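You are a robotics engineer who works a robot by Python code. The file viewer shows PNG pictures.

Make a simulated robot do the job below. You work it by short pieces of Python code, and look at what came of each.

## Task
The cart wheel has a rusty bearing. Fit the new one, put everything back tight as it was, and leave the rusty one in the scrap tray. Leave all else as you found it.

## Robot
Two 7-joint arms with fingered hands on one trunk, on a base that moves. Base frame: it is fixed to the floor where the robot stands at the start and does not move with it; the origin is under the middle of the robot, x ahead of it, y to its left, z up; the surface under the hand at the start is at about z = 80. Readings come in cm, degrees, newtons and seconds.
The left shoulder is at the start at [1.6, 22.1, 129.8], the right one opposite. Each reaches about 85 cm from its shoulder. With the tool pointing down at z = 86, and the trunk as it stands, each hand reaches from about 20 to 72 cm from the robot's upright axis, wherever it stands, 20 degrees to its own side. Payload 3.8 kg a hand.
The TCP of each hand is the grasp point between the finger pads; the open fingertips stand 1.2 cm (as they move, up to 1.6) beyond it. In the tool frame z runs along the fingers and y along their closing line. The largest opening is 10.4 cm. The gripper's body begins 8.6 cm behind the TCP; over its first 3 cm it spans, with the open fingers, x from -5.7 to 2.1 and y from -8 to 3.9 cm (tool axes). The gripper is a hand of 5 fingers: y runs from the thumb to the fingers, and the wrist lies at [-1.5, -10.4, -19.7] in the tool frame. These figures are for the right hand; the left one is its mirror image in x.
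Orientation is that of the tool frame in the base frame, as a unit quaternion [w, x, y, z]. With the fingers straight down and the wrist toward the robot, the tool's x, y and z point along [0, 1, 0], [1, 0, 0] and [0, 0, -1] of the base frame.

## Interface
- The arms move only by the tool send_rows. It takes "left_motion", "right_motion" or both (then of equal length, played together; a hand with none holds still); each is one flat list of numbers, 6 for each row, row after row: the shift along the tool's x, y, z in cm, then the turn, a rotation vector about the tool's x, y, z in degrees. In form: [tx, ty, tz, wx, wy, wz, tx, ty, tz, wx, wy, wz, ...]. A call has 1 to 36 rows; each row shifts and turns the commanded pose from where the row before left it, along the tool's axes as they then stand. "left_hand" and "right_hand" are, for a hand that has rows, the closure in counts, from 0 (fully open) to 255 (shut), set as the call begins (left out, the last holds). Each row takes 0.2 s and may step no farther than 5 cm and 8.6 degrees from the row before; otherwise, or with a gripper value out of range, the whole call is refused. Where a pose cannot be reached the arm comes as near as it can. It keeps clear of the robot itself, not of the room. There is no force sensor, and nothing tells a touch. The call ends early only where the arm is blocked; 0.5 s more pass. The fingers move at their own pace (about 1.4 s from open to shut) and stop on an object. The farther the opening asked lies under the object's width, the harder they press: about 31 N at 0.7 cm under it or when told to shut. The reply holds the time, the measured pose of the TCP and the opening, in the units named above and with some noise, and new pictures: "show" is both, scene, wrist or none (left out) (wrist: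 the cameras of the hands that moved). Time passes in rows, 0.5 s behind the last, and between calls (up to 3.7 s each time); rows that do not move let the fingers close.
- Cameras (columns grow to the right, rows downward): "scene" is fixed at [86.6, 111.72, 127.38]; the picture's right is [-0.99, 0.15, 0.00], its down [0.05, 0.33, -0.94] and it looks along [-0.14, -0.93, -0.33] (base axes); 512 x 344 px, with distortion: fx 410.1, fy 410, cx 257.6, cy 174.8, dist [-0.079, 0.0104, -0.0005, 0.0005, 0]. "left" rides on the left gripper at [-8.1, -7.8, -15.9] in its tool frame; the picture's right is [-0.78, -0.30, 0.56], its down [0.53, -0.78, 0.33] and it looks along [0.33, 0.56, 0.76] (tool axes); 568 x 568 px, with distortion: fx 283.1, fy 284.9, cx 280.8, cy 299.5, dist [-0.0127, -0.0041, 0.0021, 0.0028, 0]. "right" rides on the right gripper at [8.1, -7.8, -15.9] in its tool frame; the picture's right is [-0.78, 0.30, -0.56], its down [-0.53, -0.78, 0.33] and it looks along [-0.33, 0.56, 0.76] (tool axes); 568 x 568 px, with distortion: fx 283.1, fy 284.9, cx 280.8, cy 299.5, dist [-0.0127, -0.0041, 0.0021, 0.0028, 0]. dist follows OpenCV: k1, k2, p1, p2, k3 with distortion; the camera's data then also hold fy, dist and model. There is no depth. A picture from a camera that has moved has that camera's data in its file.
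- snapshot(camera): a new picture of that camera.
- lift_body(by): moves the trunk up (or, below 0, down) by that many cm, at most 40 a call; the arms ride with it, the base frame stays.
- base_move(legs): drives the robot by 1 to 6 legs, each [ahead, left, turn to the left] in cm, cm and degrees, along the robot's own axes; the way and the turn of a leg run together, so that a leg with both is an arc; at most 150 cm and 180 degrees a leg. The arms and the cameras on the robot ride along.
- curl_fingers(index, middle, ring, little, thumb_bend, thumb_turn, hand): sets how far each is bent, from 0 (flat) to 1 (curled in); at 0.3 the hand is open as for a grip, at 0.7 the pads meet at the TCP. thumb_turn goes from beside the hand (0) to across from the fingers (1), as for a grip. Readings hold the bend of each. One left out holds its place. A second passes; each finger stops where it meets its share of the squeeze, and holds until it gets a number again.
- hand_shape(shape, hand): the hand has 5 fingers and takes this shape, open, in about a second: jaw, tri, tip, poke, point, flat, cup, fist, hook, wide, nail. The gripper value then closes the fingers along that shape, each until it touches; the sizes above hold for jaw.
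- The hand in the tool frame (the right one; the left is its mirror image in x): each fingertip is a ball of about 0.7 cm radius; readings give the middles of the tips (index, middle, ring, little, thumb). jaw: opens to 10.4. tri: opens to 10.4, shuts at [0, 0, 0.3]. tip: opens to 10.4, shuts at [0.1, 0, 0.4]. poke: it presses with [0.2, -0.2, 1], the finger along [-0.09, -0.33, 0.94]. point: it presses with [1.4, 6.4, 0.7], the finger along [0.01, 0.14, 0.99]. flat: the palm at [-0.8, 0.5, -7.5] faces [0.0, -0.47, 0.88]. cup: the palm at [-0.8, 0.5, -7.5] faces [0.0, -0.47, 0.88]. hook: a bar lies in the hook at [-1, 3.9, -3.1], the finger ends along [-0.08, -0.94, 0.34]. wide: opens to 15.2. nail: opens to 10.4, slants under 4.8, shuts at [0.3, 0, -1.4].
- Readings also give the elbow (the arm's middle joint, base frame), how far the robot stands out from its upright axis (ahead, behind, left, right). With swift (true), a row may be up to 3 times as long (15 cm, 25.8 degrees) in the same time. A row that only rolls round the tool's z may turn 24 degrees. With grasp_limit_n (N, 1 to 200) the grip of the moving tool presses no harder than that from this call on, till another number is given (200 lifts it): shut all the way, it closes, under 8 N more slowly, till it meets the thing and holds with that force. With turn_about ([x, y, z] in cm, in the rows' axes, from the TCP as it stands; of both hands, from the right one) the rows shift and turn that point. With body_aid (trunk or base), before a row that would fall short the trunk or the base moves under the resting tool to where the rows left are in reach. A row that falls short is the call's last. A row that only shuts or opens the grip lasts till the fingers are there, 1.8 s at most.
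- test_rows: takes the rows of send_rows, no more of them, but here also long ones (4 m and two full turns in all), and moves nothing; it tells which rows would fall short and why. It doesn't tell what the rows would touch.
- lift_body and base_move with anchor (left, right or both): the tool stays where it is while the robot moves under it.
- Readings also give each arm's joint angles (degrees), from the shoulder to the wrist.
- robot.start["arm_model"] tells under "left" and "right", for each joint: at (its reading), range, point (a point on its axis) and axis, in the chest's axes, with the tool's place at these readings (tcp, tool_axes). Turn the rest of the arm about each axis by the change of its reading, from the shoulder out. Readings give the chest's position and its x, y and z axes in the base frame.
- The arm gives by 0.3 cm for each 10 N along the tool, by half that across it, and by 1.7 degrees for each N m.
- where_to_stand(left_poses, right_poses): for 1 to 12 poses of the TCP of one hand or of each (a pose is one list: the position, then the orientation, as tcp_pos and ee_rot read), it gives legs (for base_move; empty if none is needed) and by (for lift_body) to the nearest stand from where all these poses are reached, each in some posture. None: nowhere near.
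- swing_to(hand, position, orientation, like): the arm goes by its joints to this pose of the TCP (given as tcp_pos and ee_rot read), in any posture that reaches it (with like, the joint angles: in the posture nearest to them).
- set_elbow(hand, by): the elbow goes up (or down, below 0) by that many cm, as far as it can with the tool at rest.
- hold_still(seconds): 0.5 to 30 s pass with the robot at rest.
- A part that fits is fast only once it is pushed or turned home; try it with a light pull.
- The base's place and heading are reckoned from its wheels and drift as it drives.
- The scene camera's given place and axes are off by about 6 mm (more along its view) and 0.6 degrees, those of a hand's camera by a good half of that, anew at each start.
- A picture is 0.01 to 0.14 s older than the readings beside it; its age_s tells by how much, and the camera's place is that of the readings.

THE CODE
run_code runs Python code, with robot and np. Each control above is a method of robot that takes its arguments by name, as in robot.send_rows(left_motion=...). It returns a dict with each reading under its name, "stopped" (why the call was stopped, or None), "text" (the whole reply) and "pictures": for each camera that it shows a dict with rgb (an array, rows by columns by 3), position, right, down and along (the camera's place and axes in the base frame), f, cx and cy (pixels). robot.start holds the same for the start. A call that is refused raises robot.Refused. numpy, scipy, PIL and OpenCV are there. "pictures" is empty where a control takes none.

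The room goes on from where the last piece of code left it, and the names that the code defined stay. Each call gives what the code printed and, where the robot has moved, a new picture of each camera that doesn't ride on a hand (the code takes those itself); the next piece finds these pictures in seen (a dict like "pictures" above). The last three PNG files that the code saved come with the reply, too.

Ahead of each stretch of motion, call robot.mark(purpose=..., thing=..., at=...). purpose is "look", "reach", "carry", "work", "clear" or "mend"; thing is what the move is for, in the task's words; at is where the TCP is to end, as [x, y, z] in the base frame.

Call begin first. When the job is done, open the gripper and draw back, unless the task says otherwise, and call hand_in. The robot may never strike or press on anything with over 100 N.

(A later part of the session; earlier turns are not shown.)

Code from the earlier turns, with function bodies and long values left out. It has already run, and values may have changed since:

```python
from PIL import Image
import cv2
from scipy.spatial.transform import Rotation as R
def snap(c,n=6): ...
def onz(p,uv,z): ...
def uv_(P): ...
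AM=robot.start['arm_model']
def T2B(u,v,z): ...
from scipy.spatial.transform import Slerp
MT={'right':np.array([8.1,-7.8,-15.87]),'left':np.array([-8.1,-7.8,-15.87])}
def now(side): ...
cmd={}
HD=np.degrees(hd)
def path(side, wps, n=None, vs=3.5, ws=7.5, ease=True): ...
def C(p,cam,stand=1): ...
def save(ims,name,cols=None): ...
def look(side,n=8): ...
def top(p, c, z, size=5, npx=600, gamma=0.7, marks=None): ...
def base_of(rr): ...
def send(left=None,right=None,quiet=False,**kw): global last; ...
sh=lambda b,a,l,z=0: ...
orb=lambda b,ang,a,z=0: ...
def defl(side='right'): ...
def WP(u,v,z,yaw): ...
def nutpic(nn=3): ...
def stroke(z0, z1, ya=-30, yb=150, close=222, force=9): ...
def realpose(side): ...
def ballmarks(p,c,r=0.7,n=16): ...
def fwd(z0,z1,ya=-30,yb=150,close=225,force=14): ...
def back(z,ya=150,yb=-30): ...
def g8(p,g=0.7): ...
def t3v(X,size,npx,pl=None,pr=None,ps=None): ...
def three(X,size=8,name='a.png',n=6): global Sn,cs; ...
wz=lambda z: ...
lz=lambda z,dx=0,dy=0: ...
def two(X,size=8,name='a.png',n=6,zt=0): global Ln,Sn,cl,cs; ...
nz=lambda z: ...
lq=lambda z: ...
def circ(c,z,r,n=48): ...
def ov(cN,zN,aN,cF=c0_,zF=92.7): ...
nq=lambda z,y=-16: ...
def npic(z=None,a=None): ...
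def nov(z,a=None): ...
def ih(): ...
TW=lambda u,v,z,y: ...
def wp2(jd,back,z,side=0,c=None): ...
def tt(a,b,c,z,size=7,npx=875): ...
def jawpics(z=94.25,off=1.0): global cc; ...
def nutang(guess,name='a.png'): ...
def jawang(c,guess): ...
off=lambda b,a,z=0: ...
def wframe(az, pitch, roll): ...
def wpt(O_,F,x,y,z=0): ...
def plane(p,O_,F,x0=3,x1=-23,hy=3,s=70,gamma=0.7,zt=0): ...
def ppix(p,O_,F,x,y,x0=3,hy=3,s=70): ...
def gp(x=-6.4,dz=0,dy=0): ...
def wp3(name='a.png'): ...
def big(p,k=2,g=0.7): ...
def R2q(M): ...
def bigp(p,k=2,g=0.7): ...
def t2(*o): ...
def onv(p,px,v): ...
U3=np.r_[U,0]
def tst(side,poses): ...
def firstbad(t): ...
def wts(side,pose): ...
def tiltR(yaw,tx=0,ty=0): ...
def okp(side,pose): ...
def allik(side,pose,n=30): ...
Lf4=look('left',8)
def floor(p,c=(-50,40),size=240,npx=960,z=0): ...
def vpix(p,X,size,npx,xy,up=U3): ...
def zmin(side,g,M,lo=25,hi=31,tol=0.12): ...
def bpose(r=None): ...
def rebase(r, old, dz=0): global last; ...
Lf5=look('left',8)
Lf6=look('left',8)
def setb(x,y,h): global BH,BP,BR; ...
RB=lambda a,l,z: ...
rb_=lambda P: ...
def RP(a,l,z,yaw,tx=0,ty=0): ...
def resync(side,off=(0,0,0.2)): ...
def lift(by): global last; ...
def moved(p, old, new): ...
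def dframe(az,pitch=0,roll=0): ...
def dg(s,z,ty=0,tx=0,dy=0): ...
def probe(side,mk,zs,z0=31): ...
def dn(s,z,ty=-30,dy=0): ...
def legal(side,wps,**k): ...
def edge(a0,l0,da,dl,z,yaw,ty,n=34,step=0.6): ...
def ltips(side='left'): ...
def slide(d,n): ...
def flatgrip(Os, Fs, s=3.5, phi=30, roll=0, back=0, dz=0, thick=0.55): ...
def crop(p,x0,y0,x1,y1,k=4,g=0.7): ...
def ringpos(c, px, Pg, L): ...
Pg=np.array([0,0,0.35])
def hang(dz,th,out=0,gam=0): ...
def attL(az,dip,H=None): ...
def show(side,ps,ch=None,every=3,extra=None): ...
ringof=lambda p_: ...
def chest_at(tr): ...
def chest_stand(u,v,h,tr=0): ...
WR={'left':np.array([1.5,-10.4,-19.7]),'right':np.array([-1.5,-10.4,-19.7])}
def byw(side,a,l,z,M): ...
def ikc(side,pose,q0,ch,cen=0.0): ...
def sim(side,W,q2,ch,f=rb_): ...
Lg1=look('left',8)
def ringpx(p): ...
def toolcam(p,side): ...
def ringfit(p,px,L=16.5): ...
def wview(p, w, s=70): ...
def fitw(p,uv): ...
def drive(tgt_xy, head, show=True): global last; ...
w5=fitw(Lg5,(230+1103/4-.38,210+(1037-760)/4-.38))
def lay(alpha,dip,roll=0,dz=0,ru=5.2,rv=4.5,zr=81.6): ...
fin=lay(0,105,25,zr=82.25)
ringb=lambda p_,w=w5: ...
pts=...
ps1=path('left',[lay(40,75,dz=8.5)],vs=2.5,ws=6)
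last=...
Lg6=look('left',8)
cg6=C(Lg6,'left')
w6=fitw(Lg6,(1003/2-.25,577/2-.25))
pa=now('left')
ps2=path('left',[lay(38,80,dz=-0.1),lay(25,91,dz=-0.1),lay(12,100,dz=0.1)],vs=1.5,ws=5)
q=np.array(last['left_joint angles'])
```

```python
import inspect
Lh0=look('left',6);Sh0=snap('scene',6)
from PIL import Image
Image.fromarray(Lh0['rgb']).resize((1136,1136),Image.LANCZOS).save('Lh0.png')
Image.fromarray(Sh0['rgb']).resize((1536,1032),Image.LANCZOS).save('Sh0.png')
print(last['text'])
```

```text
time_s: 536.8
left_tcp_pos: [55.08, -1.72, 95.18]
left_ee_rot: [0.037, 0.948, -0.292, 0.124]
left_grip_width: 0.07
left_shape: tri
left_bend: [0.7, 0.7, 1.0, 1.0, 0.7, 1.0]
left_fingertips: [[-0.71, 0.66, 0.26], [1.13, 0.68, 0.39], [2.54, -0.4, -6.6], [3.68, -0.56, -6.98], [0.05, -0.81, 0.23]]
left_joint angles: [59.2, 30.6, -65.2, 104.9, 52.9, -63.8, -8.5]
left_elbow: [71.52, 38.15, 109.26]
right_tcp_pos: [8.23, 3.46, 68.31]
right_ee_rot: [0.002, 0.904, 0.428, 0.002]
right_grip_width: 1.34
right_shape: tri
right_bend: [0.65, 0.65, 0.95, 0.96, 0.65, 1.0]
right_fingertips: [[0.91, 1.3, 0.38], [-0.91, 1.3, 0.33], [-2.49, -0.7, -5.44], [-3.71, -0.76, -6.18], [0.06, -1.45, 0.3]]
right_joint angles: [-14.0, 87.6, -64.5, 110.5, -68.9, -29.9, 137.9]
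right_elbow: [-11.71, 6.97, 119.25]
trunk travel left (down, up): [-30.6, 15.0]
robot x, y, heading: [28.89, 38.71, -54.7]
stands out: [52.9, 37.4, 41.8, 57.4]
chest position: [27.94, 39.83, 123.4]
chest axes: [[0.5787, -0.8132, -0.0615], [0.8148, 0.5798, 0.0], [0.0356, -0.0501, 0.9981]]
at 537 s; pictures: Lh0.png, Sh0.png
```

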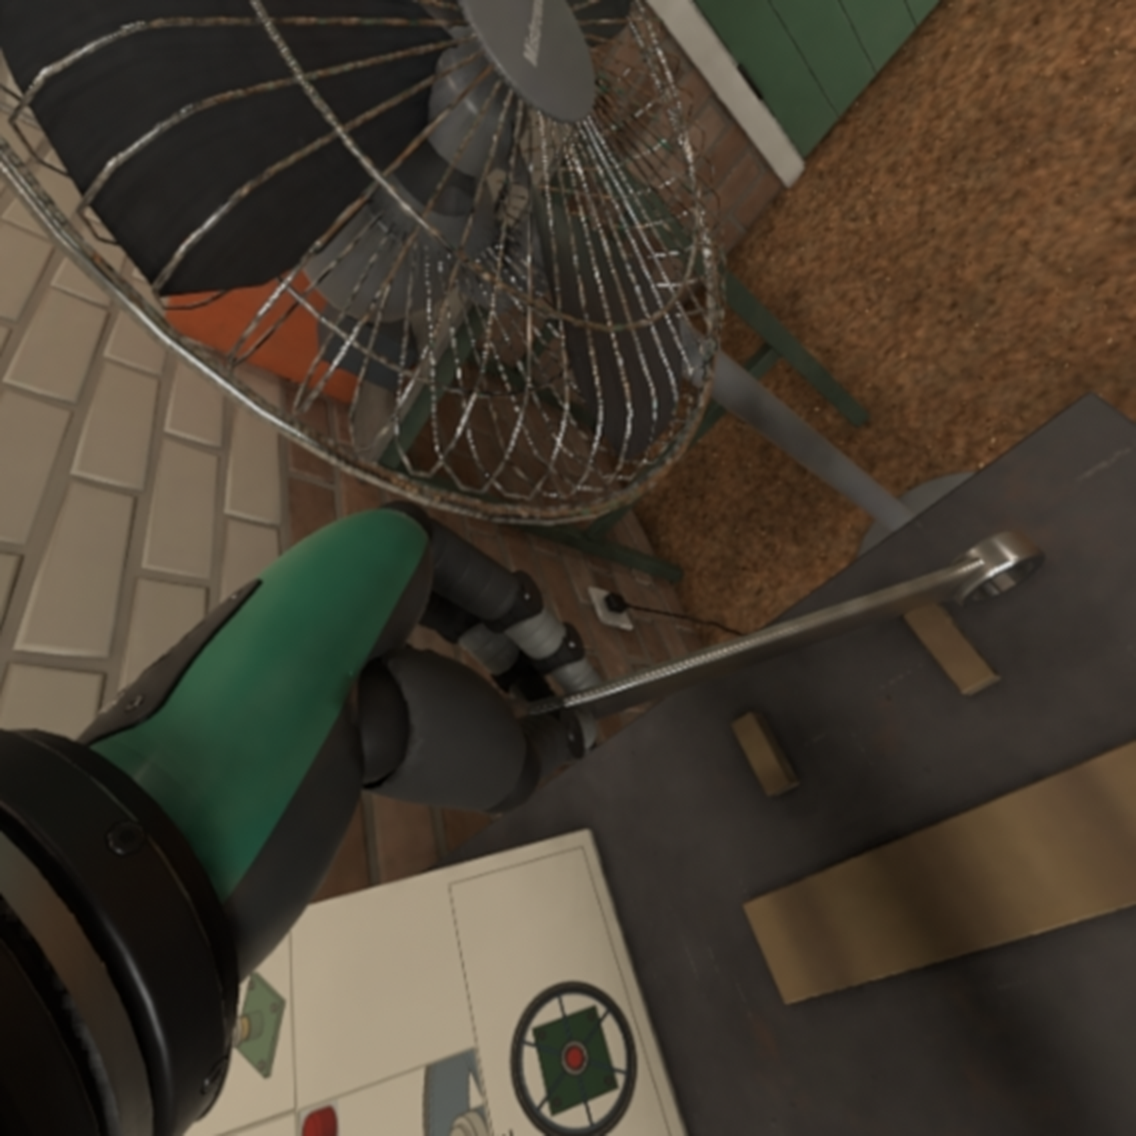

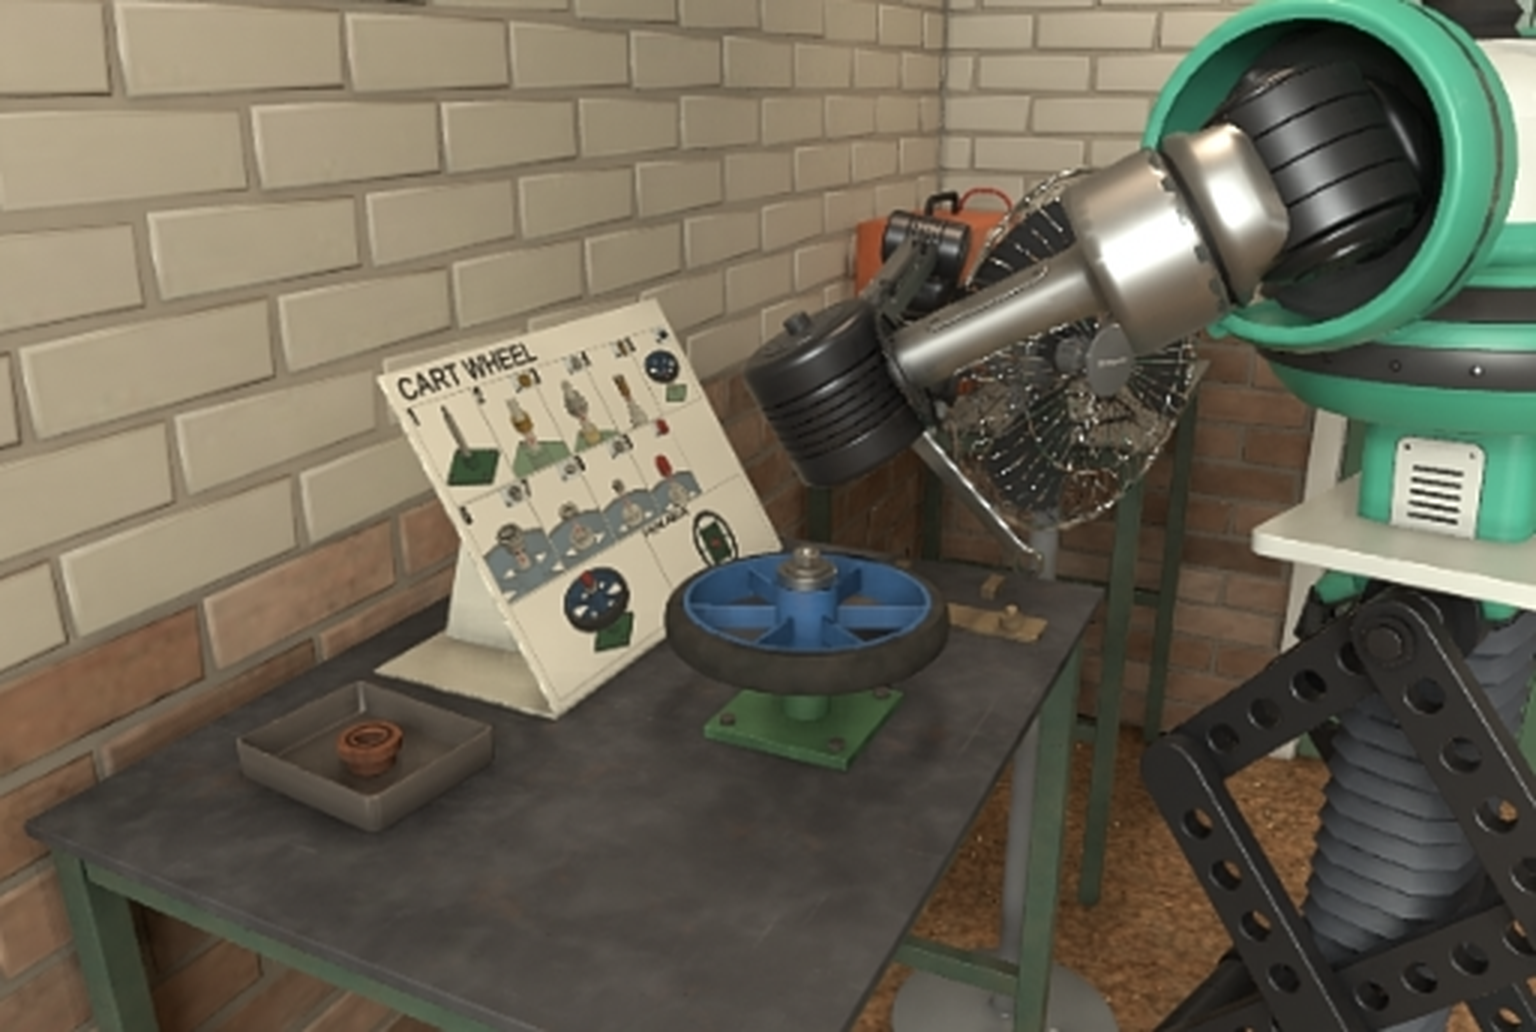

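```python
W=[cmd['left'],lay(38,80,dz=-0.1),lay(25,91,dz=-0.1),lay(12,100,dz=0.1),lay(0,105,0,zr=82.25),lay(0,105,25,zr=82.25)]
uvz=lambda P:np.r_[uv_(P)[:2],P[2]]
ch=base_of(last)
q=np.array(last['left_joint angles'])
def segd(a,b,p):
    t=np.clip((p-a)@(b-a)/((b-a)@(b-a)),0,1);return np.linalg.norm(a+t*(b-a)-p)
NUT=T2B(15.6,37.4,94.3)
for i in range(len(W)-1):
    sl=Slerp([0,1],R.from_matrix([W[i][1],W[i+1][1]]))
    for t in np.linspace(0.1,1,10): q,pts,e=ikc('left',(W[i][0]+(W[i+1][0]-W[i][0])*t,sl(t).as_matrix()),q,ch)
    print(q.round(0),round(e,2),'tcp',uvz(W[i+1][0]).round(1),'elbow',uvz(pts[3]).round(0),'wrist',uvz(pts[5]).round(0),'forearm-nut',segd(pts[3],pts[5],NUT).round(1))
print(Pg)
```

```text
Traceback (most recent call last):
  File "code245", line 11, in <module>
    print(q.round(0),round(e,2),'tcp',uvz(W[i+1][0]).round(1),'elbow',uvz(pts[3]).round(0),'wrist',uvz(pts[5]).round(0),'forearm-nut',segd(pts[3],pts[5],NUT).round(1))
                                      ~~~^^^^^^^^^^^
  File "code245", line 2, in <lambda>
    uvz=lambda P:np.r_[uv_(P)[:2],P[2]]
                 ~~~~~^^^^^^^^^^^^^^^^^
ValueError: all the input arrays must have same number of dimensions, but the array at index 0 has 2 dimension(s) and the array at index 1 has 1 dimension(s)
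at 537 s; pictures: none, as the robot has not moved
```

```python
uvz=lambda P:np.r_[np.ravel(uv_(P))[:2],P[2]]
def armchk(W,q=None,ch=None):
    ch=ch or base_of(last);q=np.array(last['left_joint angles']) if q is None else q
    for i in range(len(W)-1):
        sl=Slerp([0,1],R.from_matrix([W[i][1],W[i+1][1]]))
        for t in np.linspace(0.1,1,10): q,pts,e=ikc('left',(W[i][0]+(W[i+1][0]-W[i][0])*t,sl(t).as_matrix()),q,ch)
        print(q.round(0),round(e,2),'tcp',uvz(W[i+1][0]).round(1),'elbow',uvz(pts[3]).round(0),'wrist',uvz(pts[5]).round(0),'forearm-nut',segd(pts[3],pts[5],NUT).round(1))
    return q
armchk(W)
print(Pg, AM['left']['range'])
```

```text
[ 57.  30. -65. 100.  57. -61. -12.] 0.0 tcp [18.1  4.5 92. ] elbow [  8.  47. 108.] wrist [ 16.  15. 112.] forearm-nut 15.7
[ 56.  26. -63.  85.  71. -60. -23.] 0.0 tcp [20.2  4.5 88.8] elbow [  8.  45. 108.] wrist [ 22.  15. 109.] forearm-nut 14.0
[ 56.  20. -61.  69.  81. -62. -34.] 0.0 tcp [21.4  4.5 85.5] elbow [  8.  42. 107.] wrist [ 26.  15. 105.] forearm-nut 12.6
[ 55.  16. -59.  57.  85. -64. -41.] 0.0 tcp [21.8  4.5 82.6] elbow [  7.  40. 107.] wrist [ 28.  15. 101.] forearm-nut 11.9
[ 42.  18. -44.  59. 103. -58. -69.] 0.0 tcp [21.8  4.6 82.6] elbow [  4.  43. 102.] wrist [28. 22. 95.] forearm-nut 6.0
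[0.   0.   0.35] [[-66.0, 170.0], [-23.0, 147.0], [-147.0, 147.0], [2.0, 144.0], [-164.0, 164.0], [-115.0, 115.0], [-172.0, 172.0]]
at 537 s; pictures: none, as the robot has not moved
```

```python
ps2=path('left',[lay(38,80,dz=-0.1),lay(25,91,dz=-0.1),lay(12,100,dz=0.1)],vs=1.5,ws=5)
print(len(ps2),tst('left',ps2))
robot.mark(purpose='carry',thing='wrench',at=[float(x) for x in ps2[-1][0]])
send(left=ps2)
print(uvz(np.array(last['left_elbow'])),last['left_joint angles'])
Lh1=look('left',6);Sh1=snap('scene',6)
Image.fromarray(Lh1['rgb']).resize((1136,1136),Image.LANCZOS).save('Lh1.png')
Image.fromarray(Sh1['rgb']).resize((1536,1032),Image.LANCZOS).save('Sh1.png')
```

```text
9 every row is in reach
left t 539.0 cmd [57.91 -3.74 85.48] yaw -90.0 w 0.03 q [55.4, 20.7, -60.4, 70.0, 80.8, -62.5, -33.5] stop None
   read [-0.14  0.26  0.16] [ 0.05  0.43 -0.01] fk [-0.16  0.21  0.16] [ 0.09  0.26 -0.01] cam [-0.16  0.18  0.21] [ 0.08  0.23 -0.09] chest [27.92, 39.82, 123.41]
   tips [[-0.55, 0.58, 0.32], [0.97, 0.76, 0.42], [2.54, -0.4, -6.6], [3.68, -0.56, -6.98], [0.05, -0.81, 0.23]]
[  7.97169338  42.18899507 107.04      ] [55.4, 20.7, -60.4, 70.0, 80.8, -62.5, -33.5]
at 539 s; pictures: scene, Lh1.png, Sh1.png
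```

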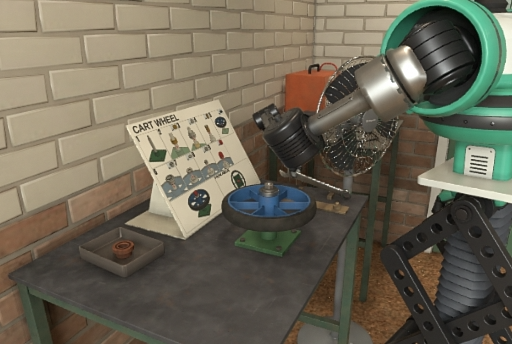

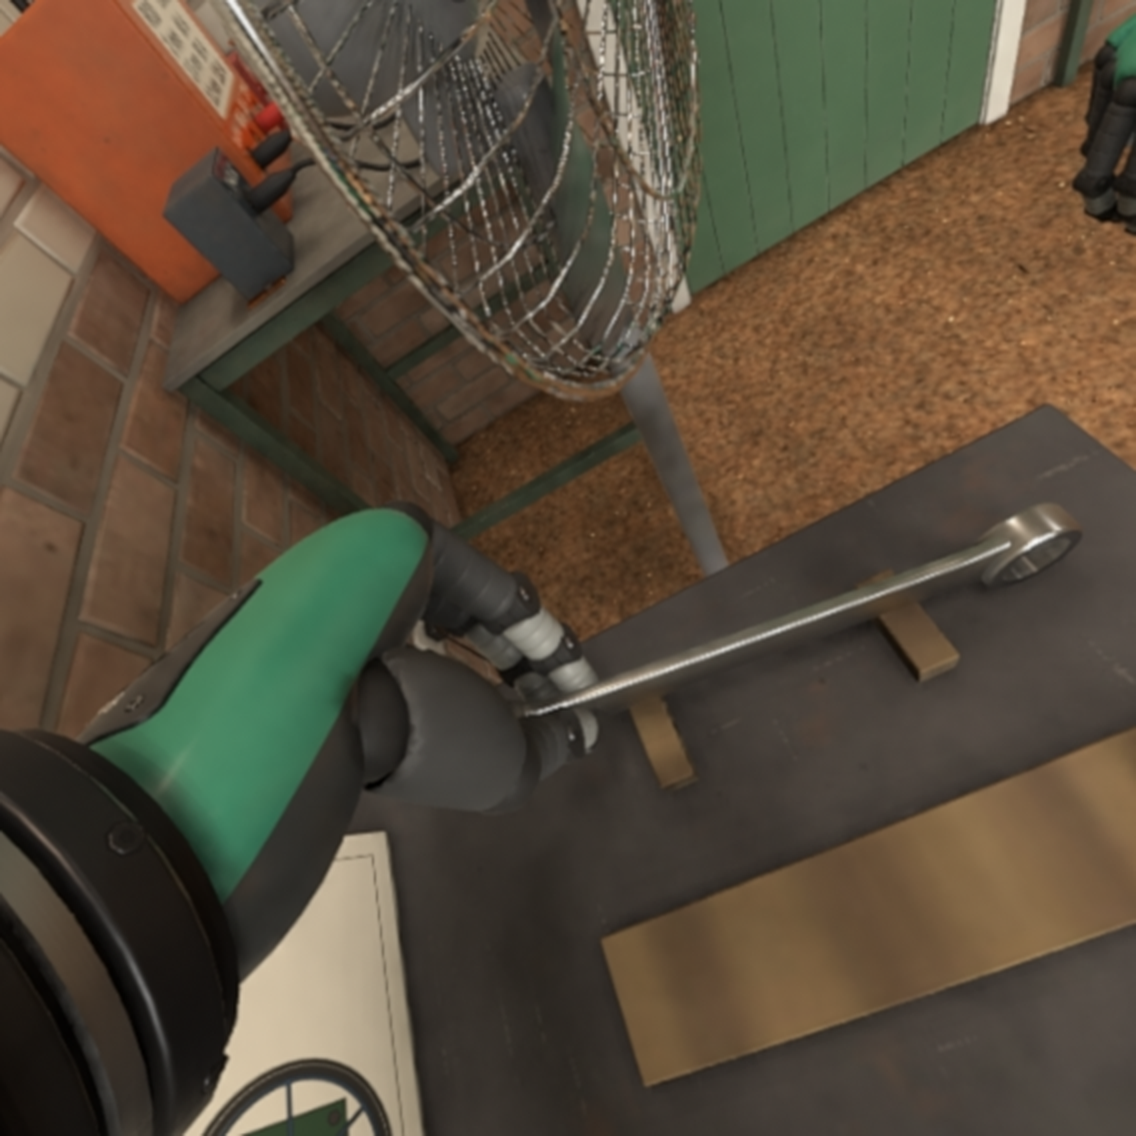

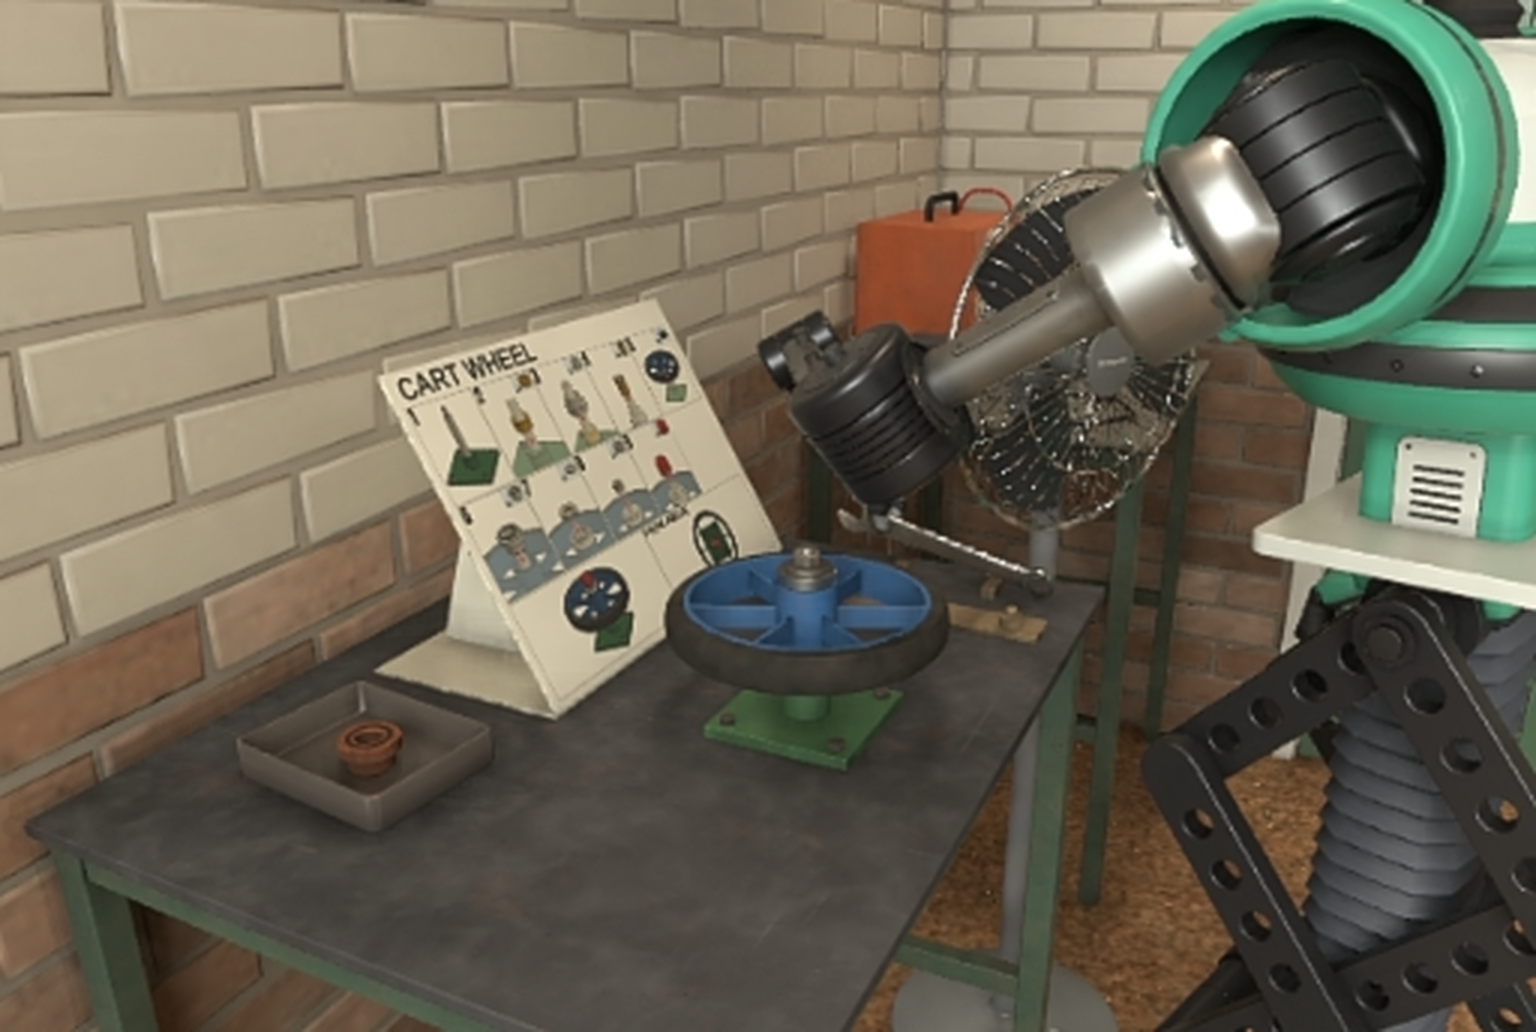

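```python
save([crop(Lh1,400,230,568,360,6),],'c1.png')
for nm,px,z in [('ringc',(1032/2,547/2),81.5),('nearblk +v end',(938/2,668/2),81.3),('nearblk -v end',(880/2,573/2),81.3),('farblk +v end',(678/2,779/2),81.3)]:
    print(nm,uv_(onz(Lh1,px,z)).round(2))
save([top(Lh1,T2B(14,6,81.3),81.3,26,900)],'c2.png')
```

```text
ringc [[ 5.22  5.09 81.5 ]]
nearblk +v end [[ 9.96  7.35 81.3 ]]
nearblk -v end [[ 9.51  3.44 81.3 ]]
farblk +v end [[19.49  7.15 81.3 ]]
at 539 s; pictures: c1.png, c2.png
```

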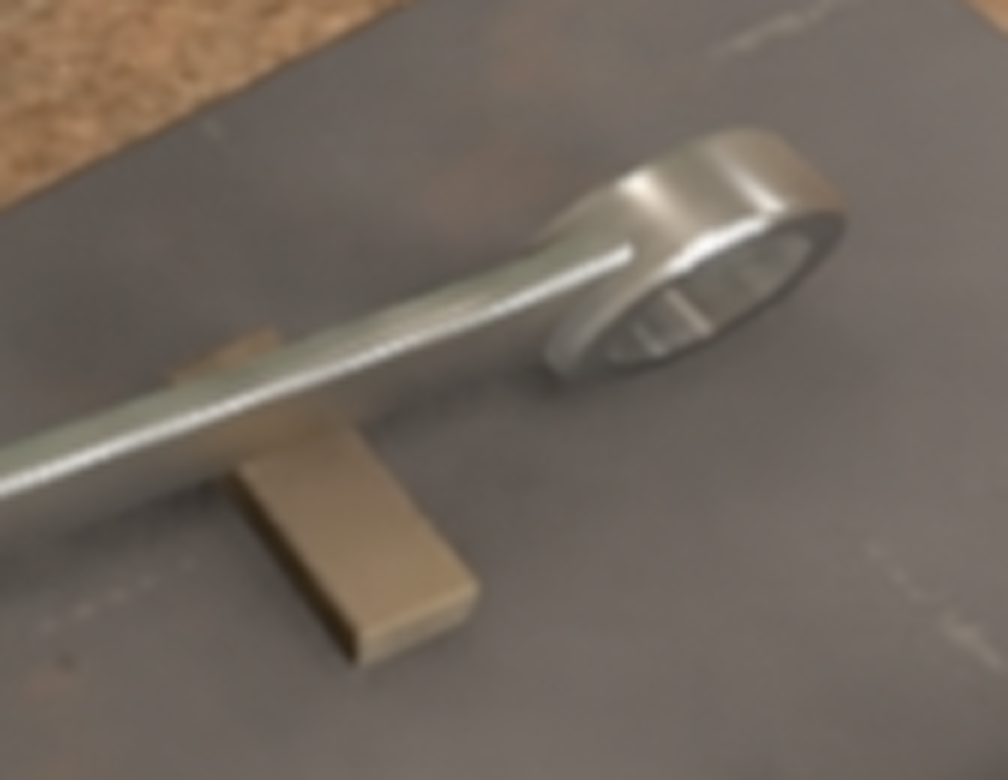

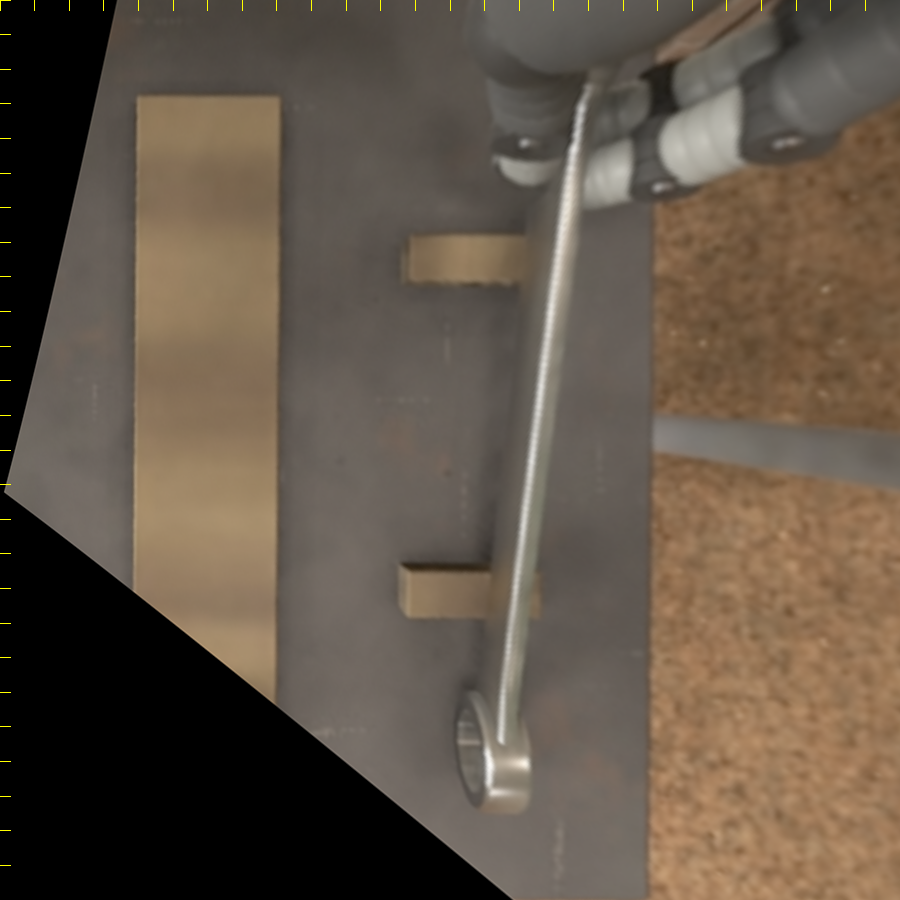

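```python
robot.mark(purpose='carry',thing='wrench',at=[float(x) for x in lay(0,105,25,zr=82.25)[0]])
r=robot.set_elbow(hand='left',by=8);last=r
print([l for l in r['text'].split('\n') if not l.startswith(('right_',))],r['stopped'])
print(uvz(np.array(last['left_elbow'])))
armchk([cmd['left'],lay(0,105,0,zr=82.1),lay(0,105,12,zr=82.1),lay(0,105,25,zr=82.1),lay(0,105,35,zr=82.0)])
```

```text
['time_s: 540.4', 'left_tcp_pos: [57.86, -3.55, 85.75]', 'left_ee_rot: [-0.025, 0.952, -0.294, -0.084]', 'left_grip_width: 0.07', 'left_shape: tri', 'left_bend: [0.7, 0.7, 1.0, 1.0, 0.7, 1.0]', 'left_fingertips: [[-0.7, 0.58, 0.32], [0.8, 0.67, 0.37], [2.54, -0.4, -6.6], [3.68, -0.56, -6.98], [-0.03, -0.8, 0.33]]', 'left_joint angles: [75.5, 25.1, -93.6, 70.1, 108.3, -45.6, -35.0]', 'left_elbow: [71.2, 33.77, 114.66]', 'trunk travel left (down, up): [-30.6, 15.0]', 'robot x, y, heading: [28.88, 38.71, -54.7]', 'stands out: [59.5, 37.4, 38.7, 57.5]', 'chest position: [27.93, 39.82, 123.41]', 'chest axes: [[0.5787, -0.8132, -0.0616], [0.8147, 0.5798, 0.0001], [0.0356, -0.0503, 0.9981]]'] None
[ 11.23623802  42.97540989 114.66      ]
[ 71.  19. -90.  57. 114. -50. -44.] 0.0 tcp [21.8  4.5 82.4] elbow [ 11.  40. 112.] wrist [ 28.  15. 101.] forearm-nut 15.2
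[ 63.  24. -82.  60. 121. -47. -58.] 0.0 tcp [21.8  4.6 82.4] elbow [  9.  43. 110.] wrist [28. 19. 99.] forearm-nut 11.6
[ 54.  25. -71.  58. 130. -48. -76.] 0.0 tcp [21.8  4.6 82.4] elbow [  8.  45. 106.] wrist [28. 22. 95.] forearm-nut 7.6
[ 48.  23. -63.  53. 137. -53. -90.] 0.0 tcp [21.8  4.7 82.3] elbow [  6.  44. 104.] wrist [28. 24. 92.] forearm-nut 4.8
at 540 s; pictures: scene
```

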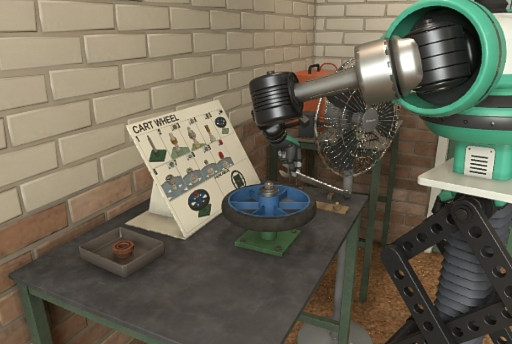

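```python
ps3=path('left',[lay(5,103,7,zr=81.85),lay(0,105,16,zr=82.1)],vs=1.0,ws=4)
print(len(ps3),tst('left',ps3))
send(left=ps3)
print(uvz(np.array(last['left_elbow'])),last['left_joint angles'])
Lh2=look('left',6);Sh2=snap('scene',6)
Image.fromarray(Lh2['rgb']).resize((1136,1136),Image.LANCZOS).save('Lh2.png')
save([crop(Sh2,200,80,400,240,6)],'Sh2.png')
armchk([cmd['left'],lay(0,105,20,zr=82.05),lay(0,105,25,zr=82.05)])
```

```text
6 every row is in reach
left t 542.0 cmd [58.29 -3.89 82.42] yaw -90.0 w 0.08 q [60.2, 25.3, -78.1, 60.7, 122.8, -46.7, -62.4] stop None
   read [0.01 0.24 0.43] [ 0.09  0.43 -0.08] fk [-0.17  0.1   0.35] [ 0.03  0.43 -0.08] cam [-0.26  0.1   0.23] [ 0.1   0.38 -0.07] chest [27.92, 39.85, 123.41]
   tips [[-0.7, 0.58, 0.32], [0.8, 0.67, 0.37], [2.54, -0.4, -6.6], [3.68, -0.56, -6.98], [-0.03, -0.8, 0.33]]
[  9.0645249   44.01182782 108.54      ] [60.2, 25.3, -78.1, 60.7, 122.8, -46.7, -62.4]
[ 57.  25. -75.  59. 126. -47. -68.] 0.0 tcp [21.8  4.6 82.4] elbow [  8.  44. 107.] wrist [28. 21. 96.] forearm-nut 9.1
[ 54.  25. -71.  58. 129. -48. -76.] 0.0 tcp [21.8  4.6 82.4] elbow [  7.  45. 106.] wrist [28. 22. 95.] forearm-nut 7.6
at 542 s; pictures: scene, Lh2.png, Sh2.png
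```

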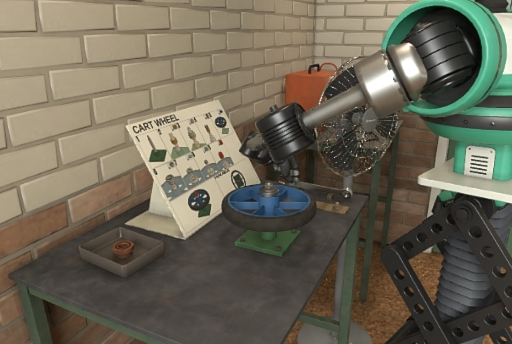

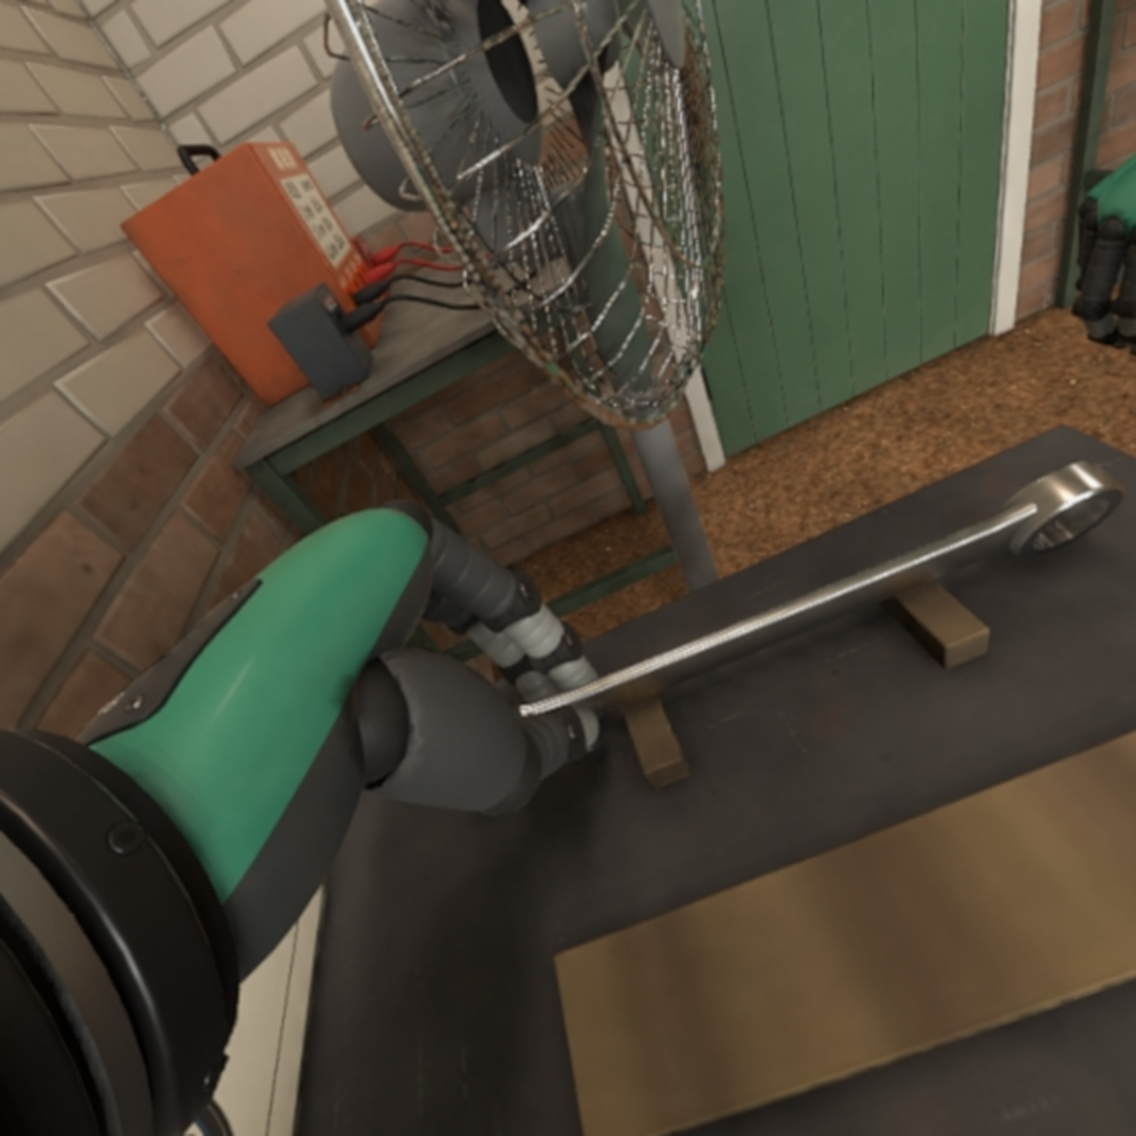

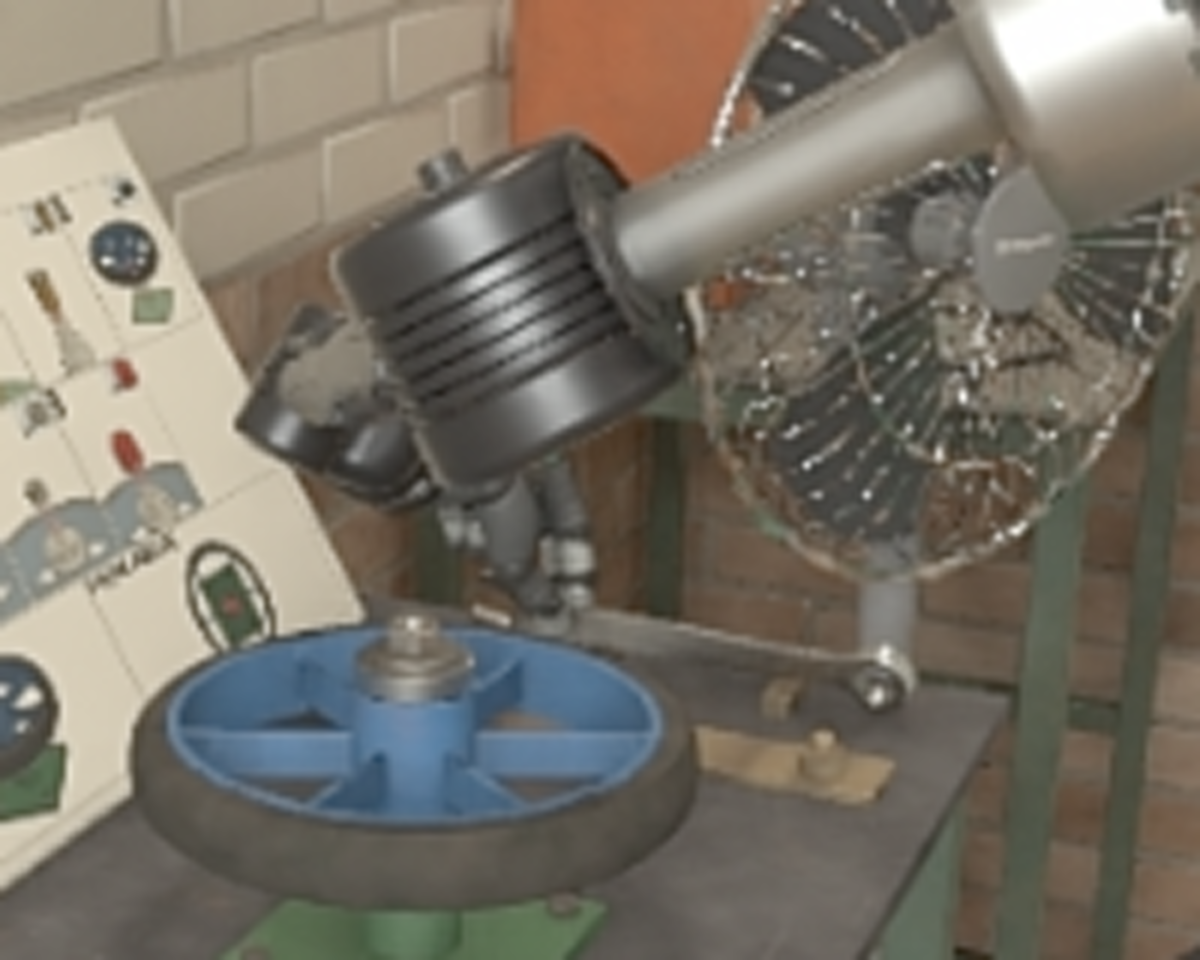

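```python
ps4=path('left',[lay(0,105,22,zr=82.0)],n=2)
send(left=ps4)
print(uvz(np.array(last['left_elbow'])),last['left_joint angles'])
robot.mark(purpose='clear',thing='wrench',at=[float(x) for x in cmd['left'][0]])
r=robot.curl_fingers(thumb_bend=0.53,hand='left');last=r
print(r['left_bend'],r['left_fingertips'],uv_(ltips()).round(1))
Lh3=look('left',6);Sh3=snap('scene',6)
Image.fromarray(Lh3['rgb']).resize((1136,1136),Image.LANCZOS).save('Lh3.png')
save([crop(Sh3,200,80,400,240,6)],'Sh3.png')
```

```text
left t 542.9 cmd [58.31 -3.86 82.31] yaw -90.0 w 0.19 q [55.7, 25.7, -72.8, 59.7, 126.8, -47.4, -70.9] stop None
   read [-0.02  0.14  0.28] [-0.08  0.22 -0.16] fk [-0.15  0.28  0.4 ] [-0.06  0.3  -0.08] cam [-0.23  0.18  0.17] [-0.08  0.3  -0.11] chest [27.84, 40.02, 123.48]
   tips [[-0.43, 0.74, 0.26], [0.91, 0.71, 0.35], [2.54, -0.4, -6.6], [3.68, -0.56, -6.98], [0.12, -0.63, 0.16]]
[  8.01053033  44.79387351 107.14      ] [55.7, 25.7, -72.8, 59.7, 126.8, -47.4, -70.9]
[0.7, 0.7, 1.0, 1.0, 0.58, 1.0] [[-0.47, 0.71, 0.34], [0.91, 0.71, 0.35], [2.54, -0.4, -6.6], [3.69, -0.59, -7.04], [0.24, -3.69, 0.17]] [[21.   3.9 82.7]
 [22.4  3.8 82.4]
 [25.7  7.2 87.8]
 [27.   7.4 87.8]
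 [21.8  8.  81. ]]
at 545 s; pictures: scene, Lh3.png, Sh3.png
```

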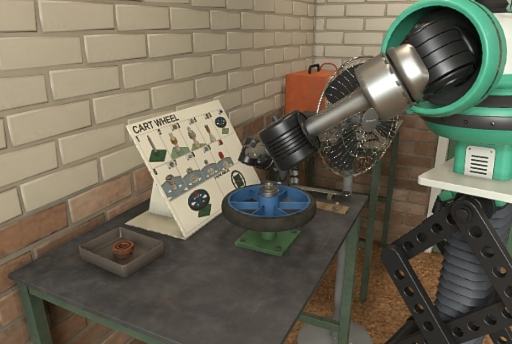

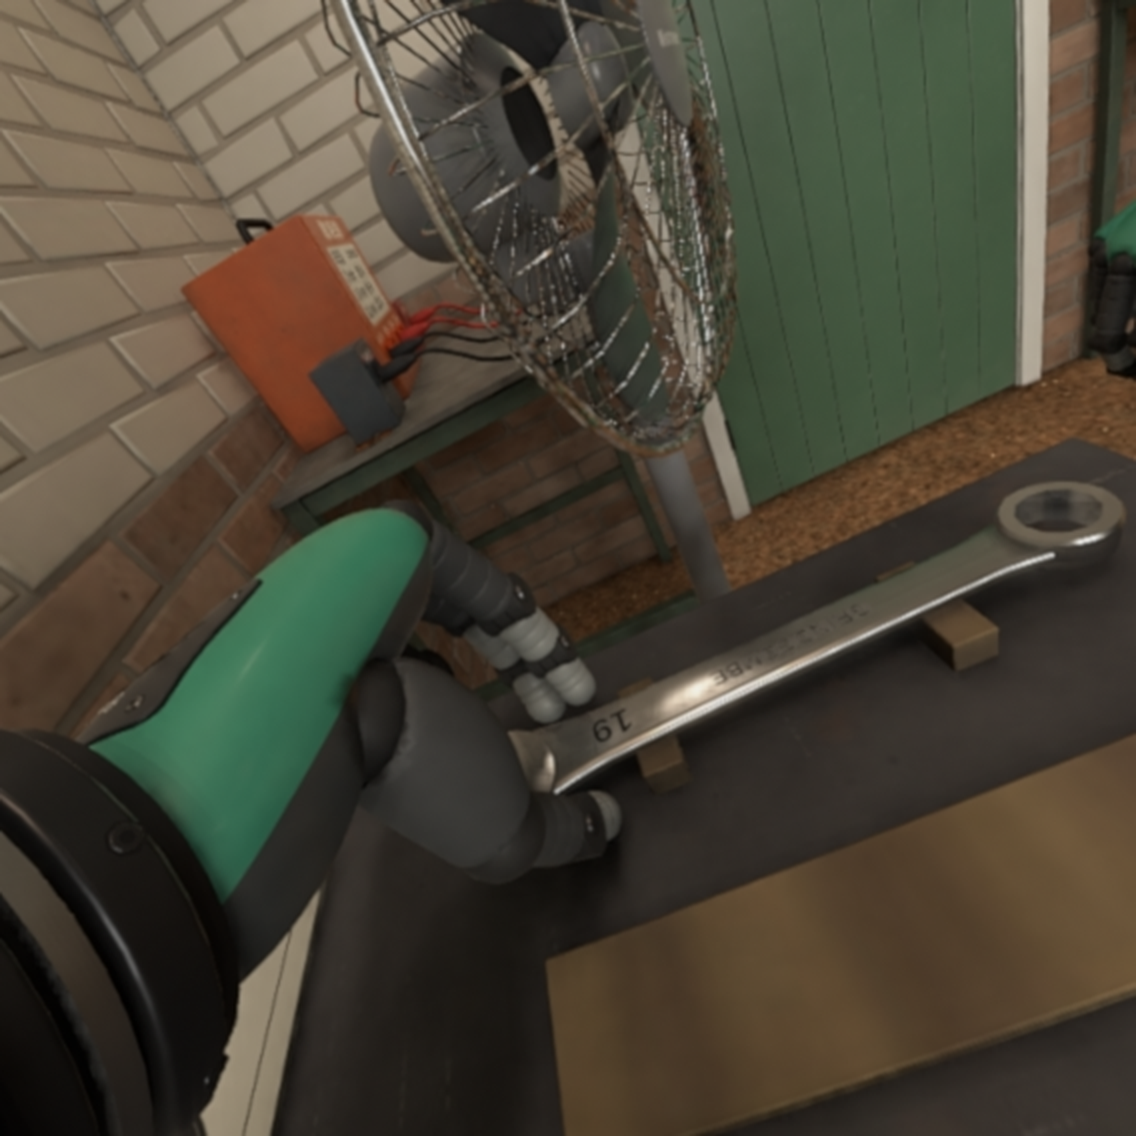

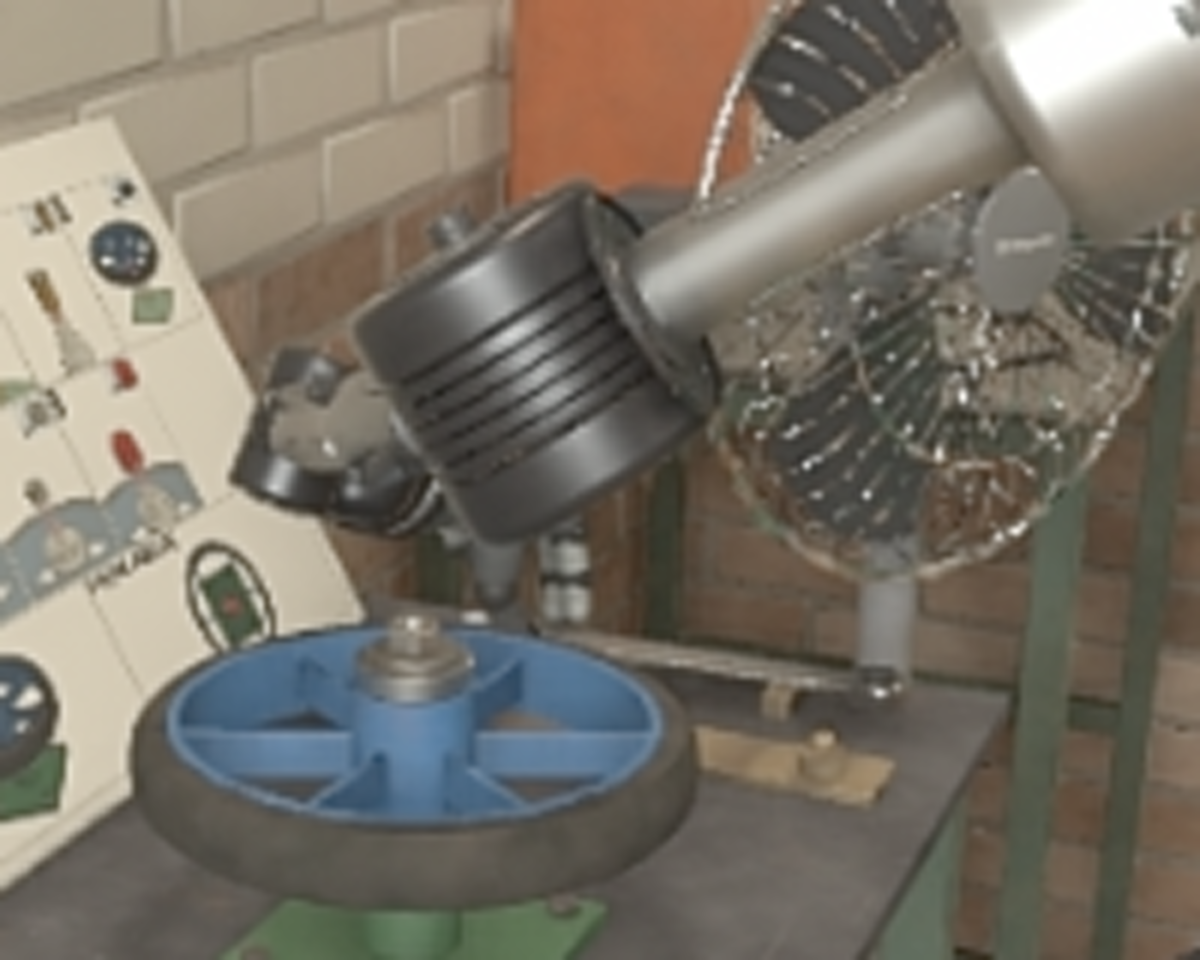

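```python
save([cv2.resize(g8(p,0.7),None,fx=1.5,fy=1.5,interpolation=cv2.INTER_CUBIC) for p in (Lf4,Lf5,Lf6,Lg1)],'c1.png',2)
import os
print(sorted(os.listdir('.'),key=os.path.getmtime)[-40:])
```

```text
['now.json', 'printed.txt', 'scene0.png', 'left0.png', 'right0.png', 'board.png', 's.png', 'lr.png', 'a.png', 'b.png', 'c.png', 'Lh0.png', 'Sh0.png', 'Lh1.png', 'Sh1.png', 'c2.png', 'Lh2.png', 'Sh2.png', 'Lh3.png', 'Sh3.png', '.new', '.shown', '.mark', 'pics', '.link', 'c1.png']
at 545 s; pictures: c1.png
```

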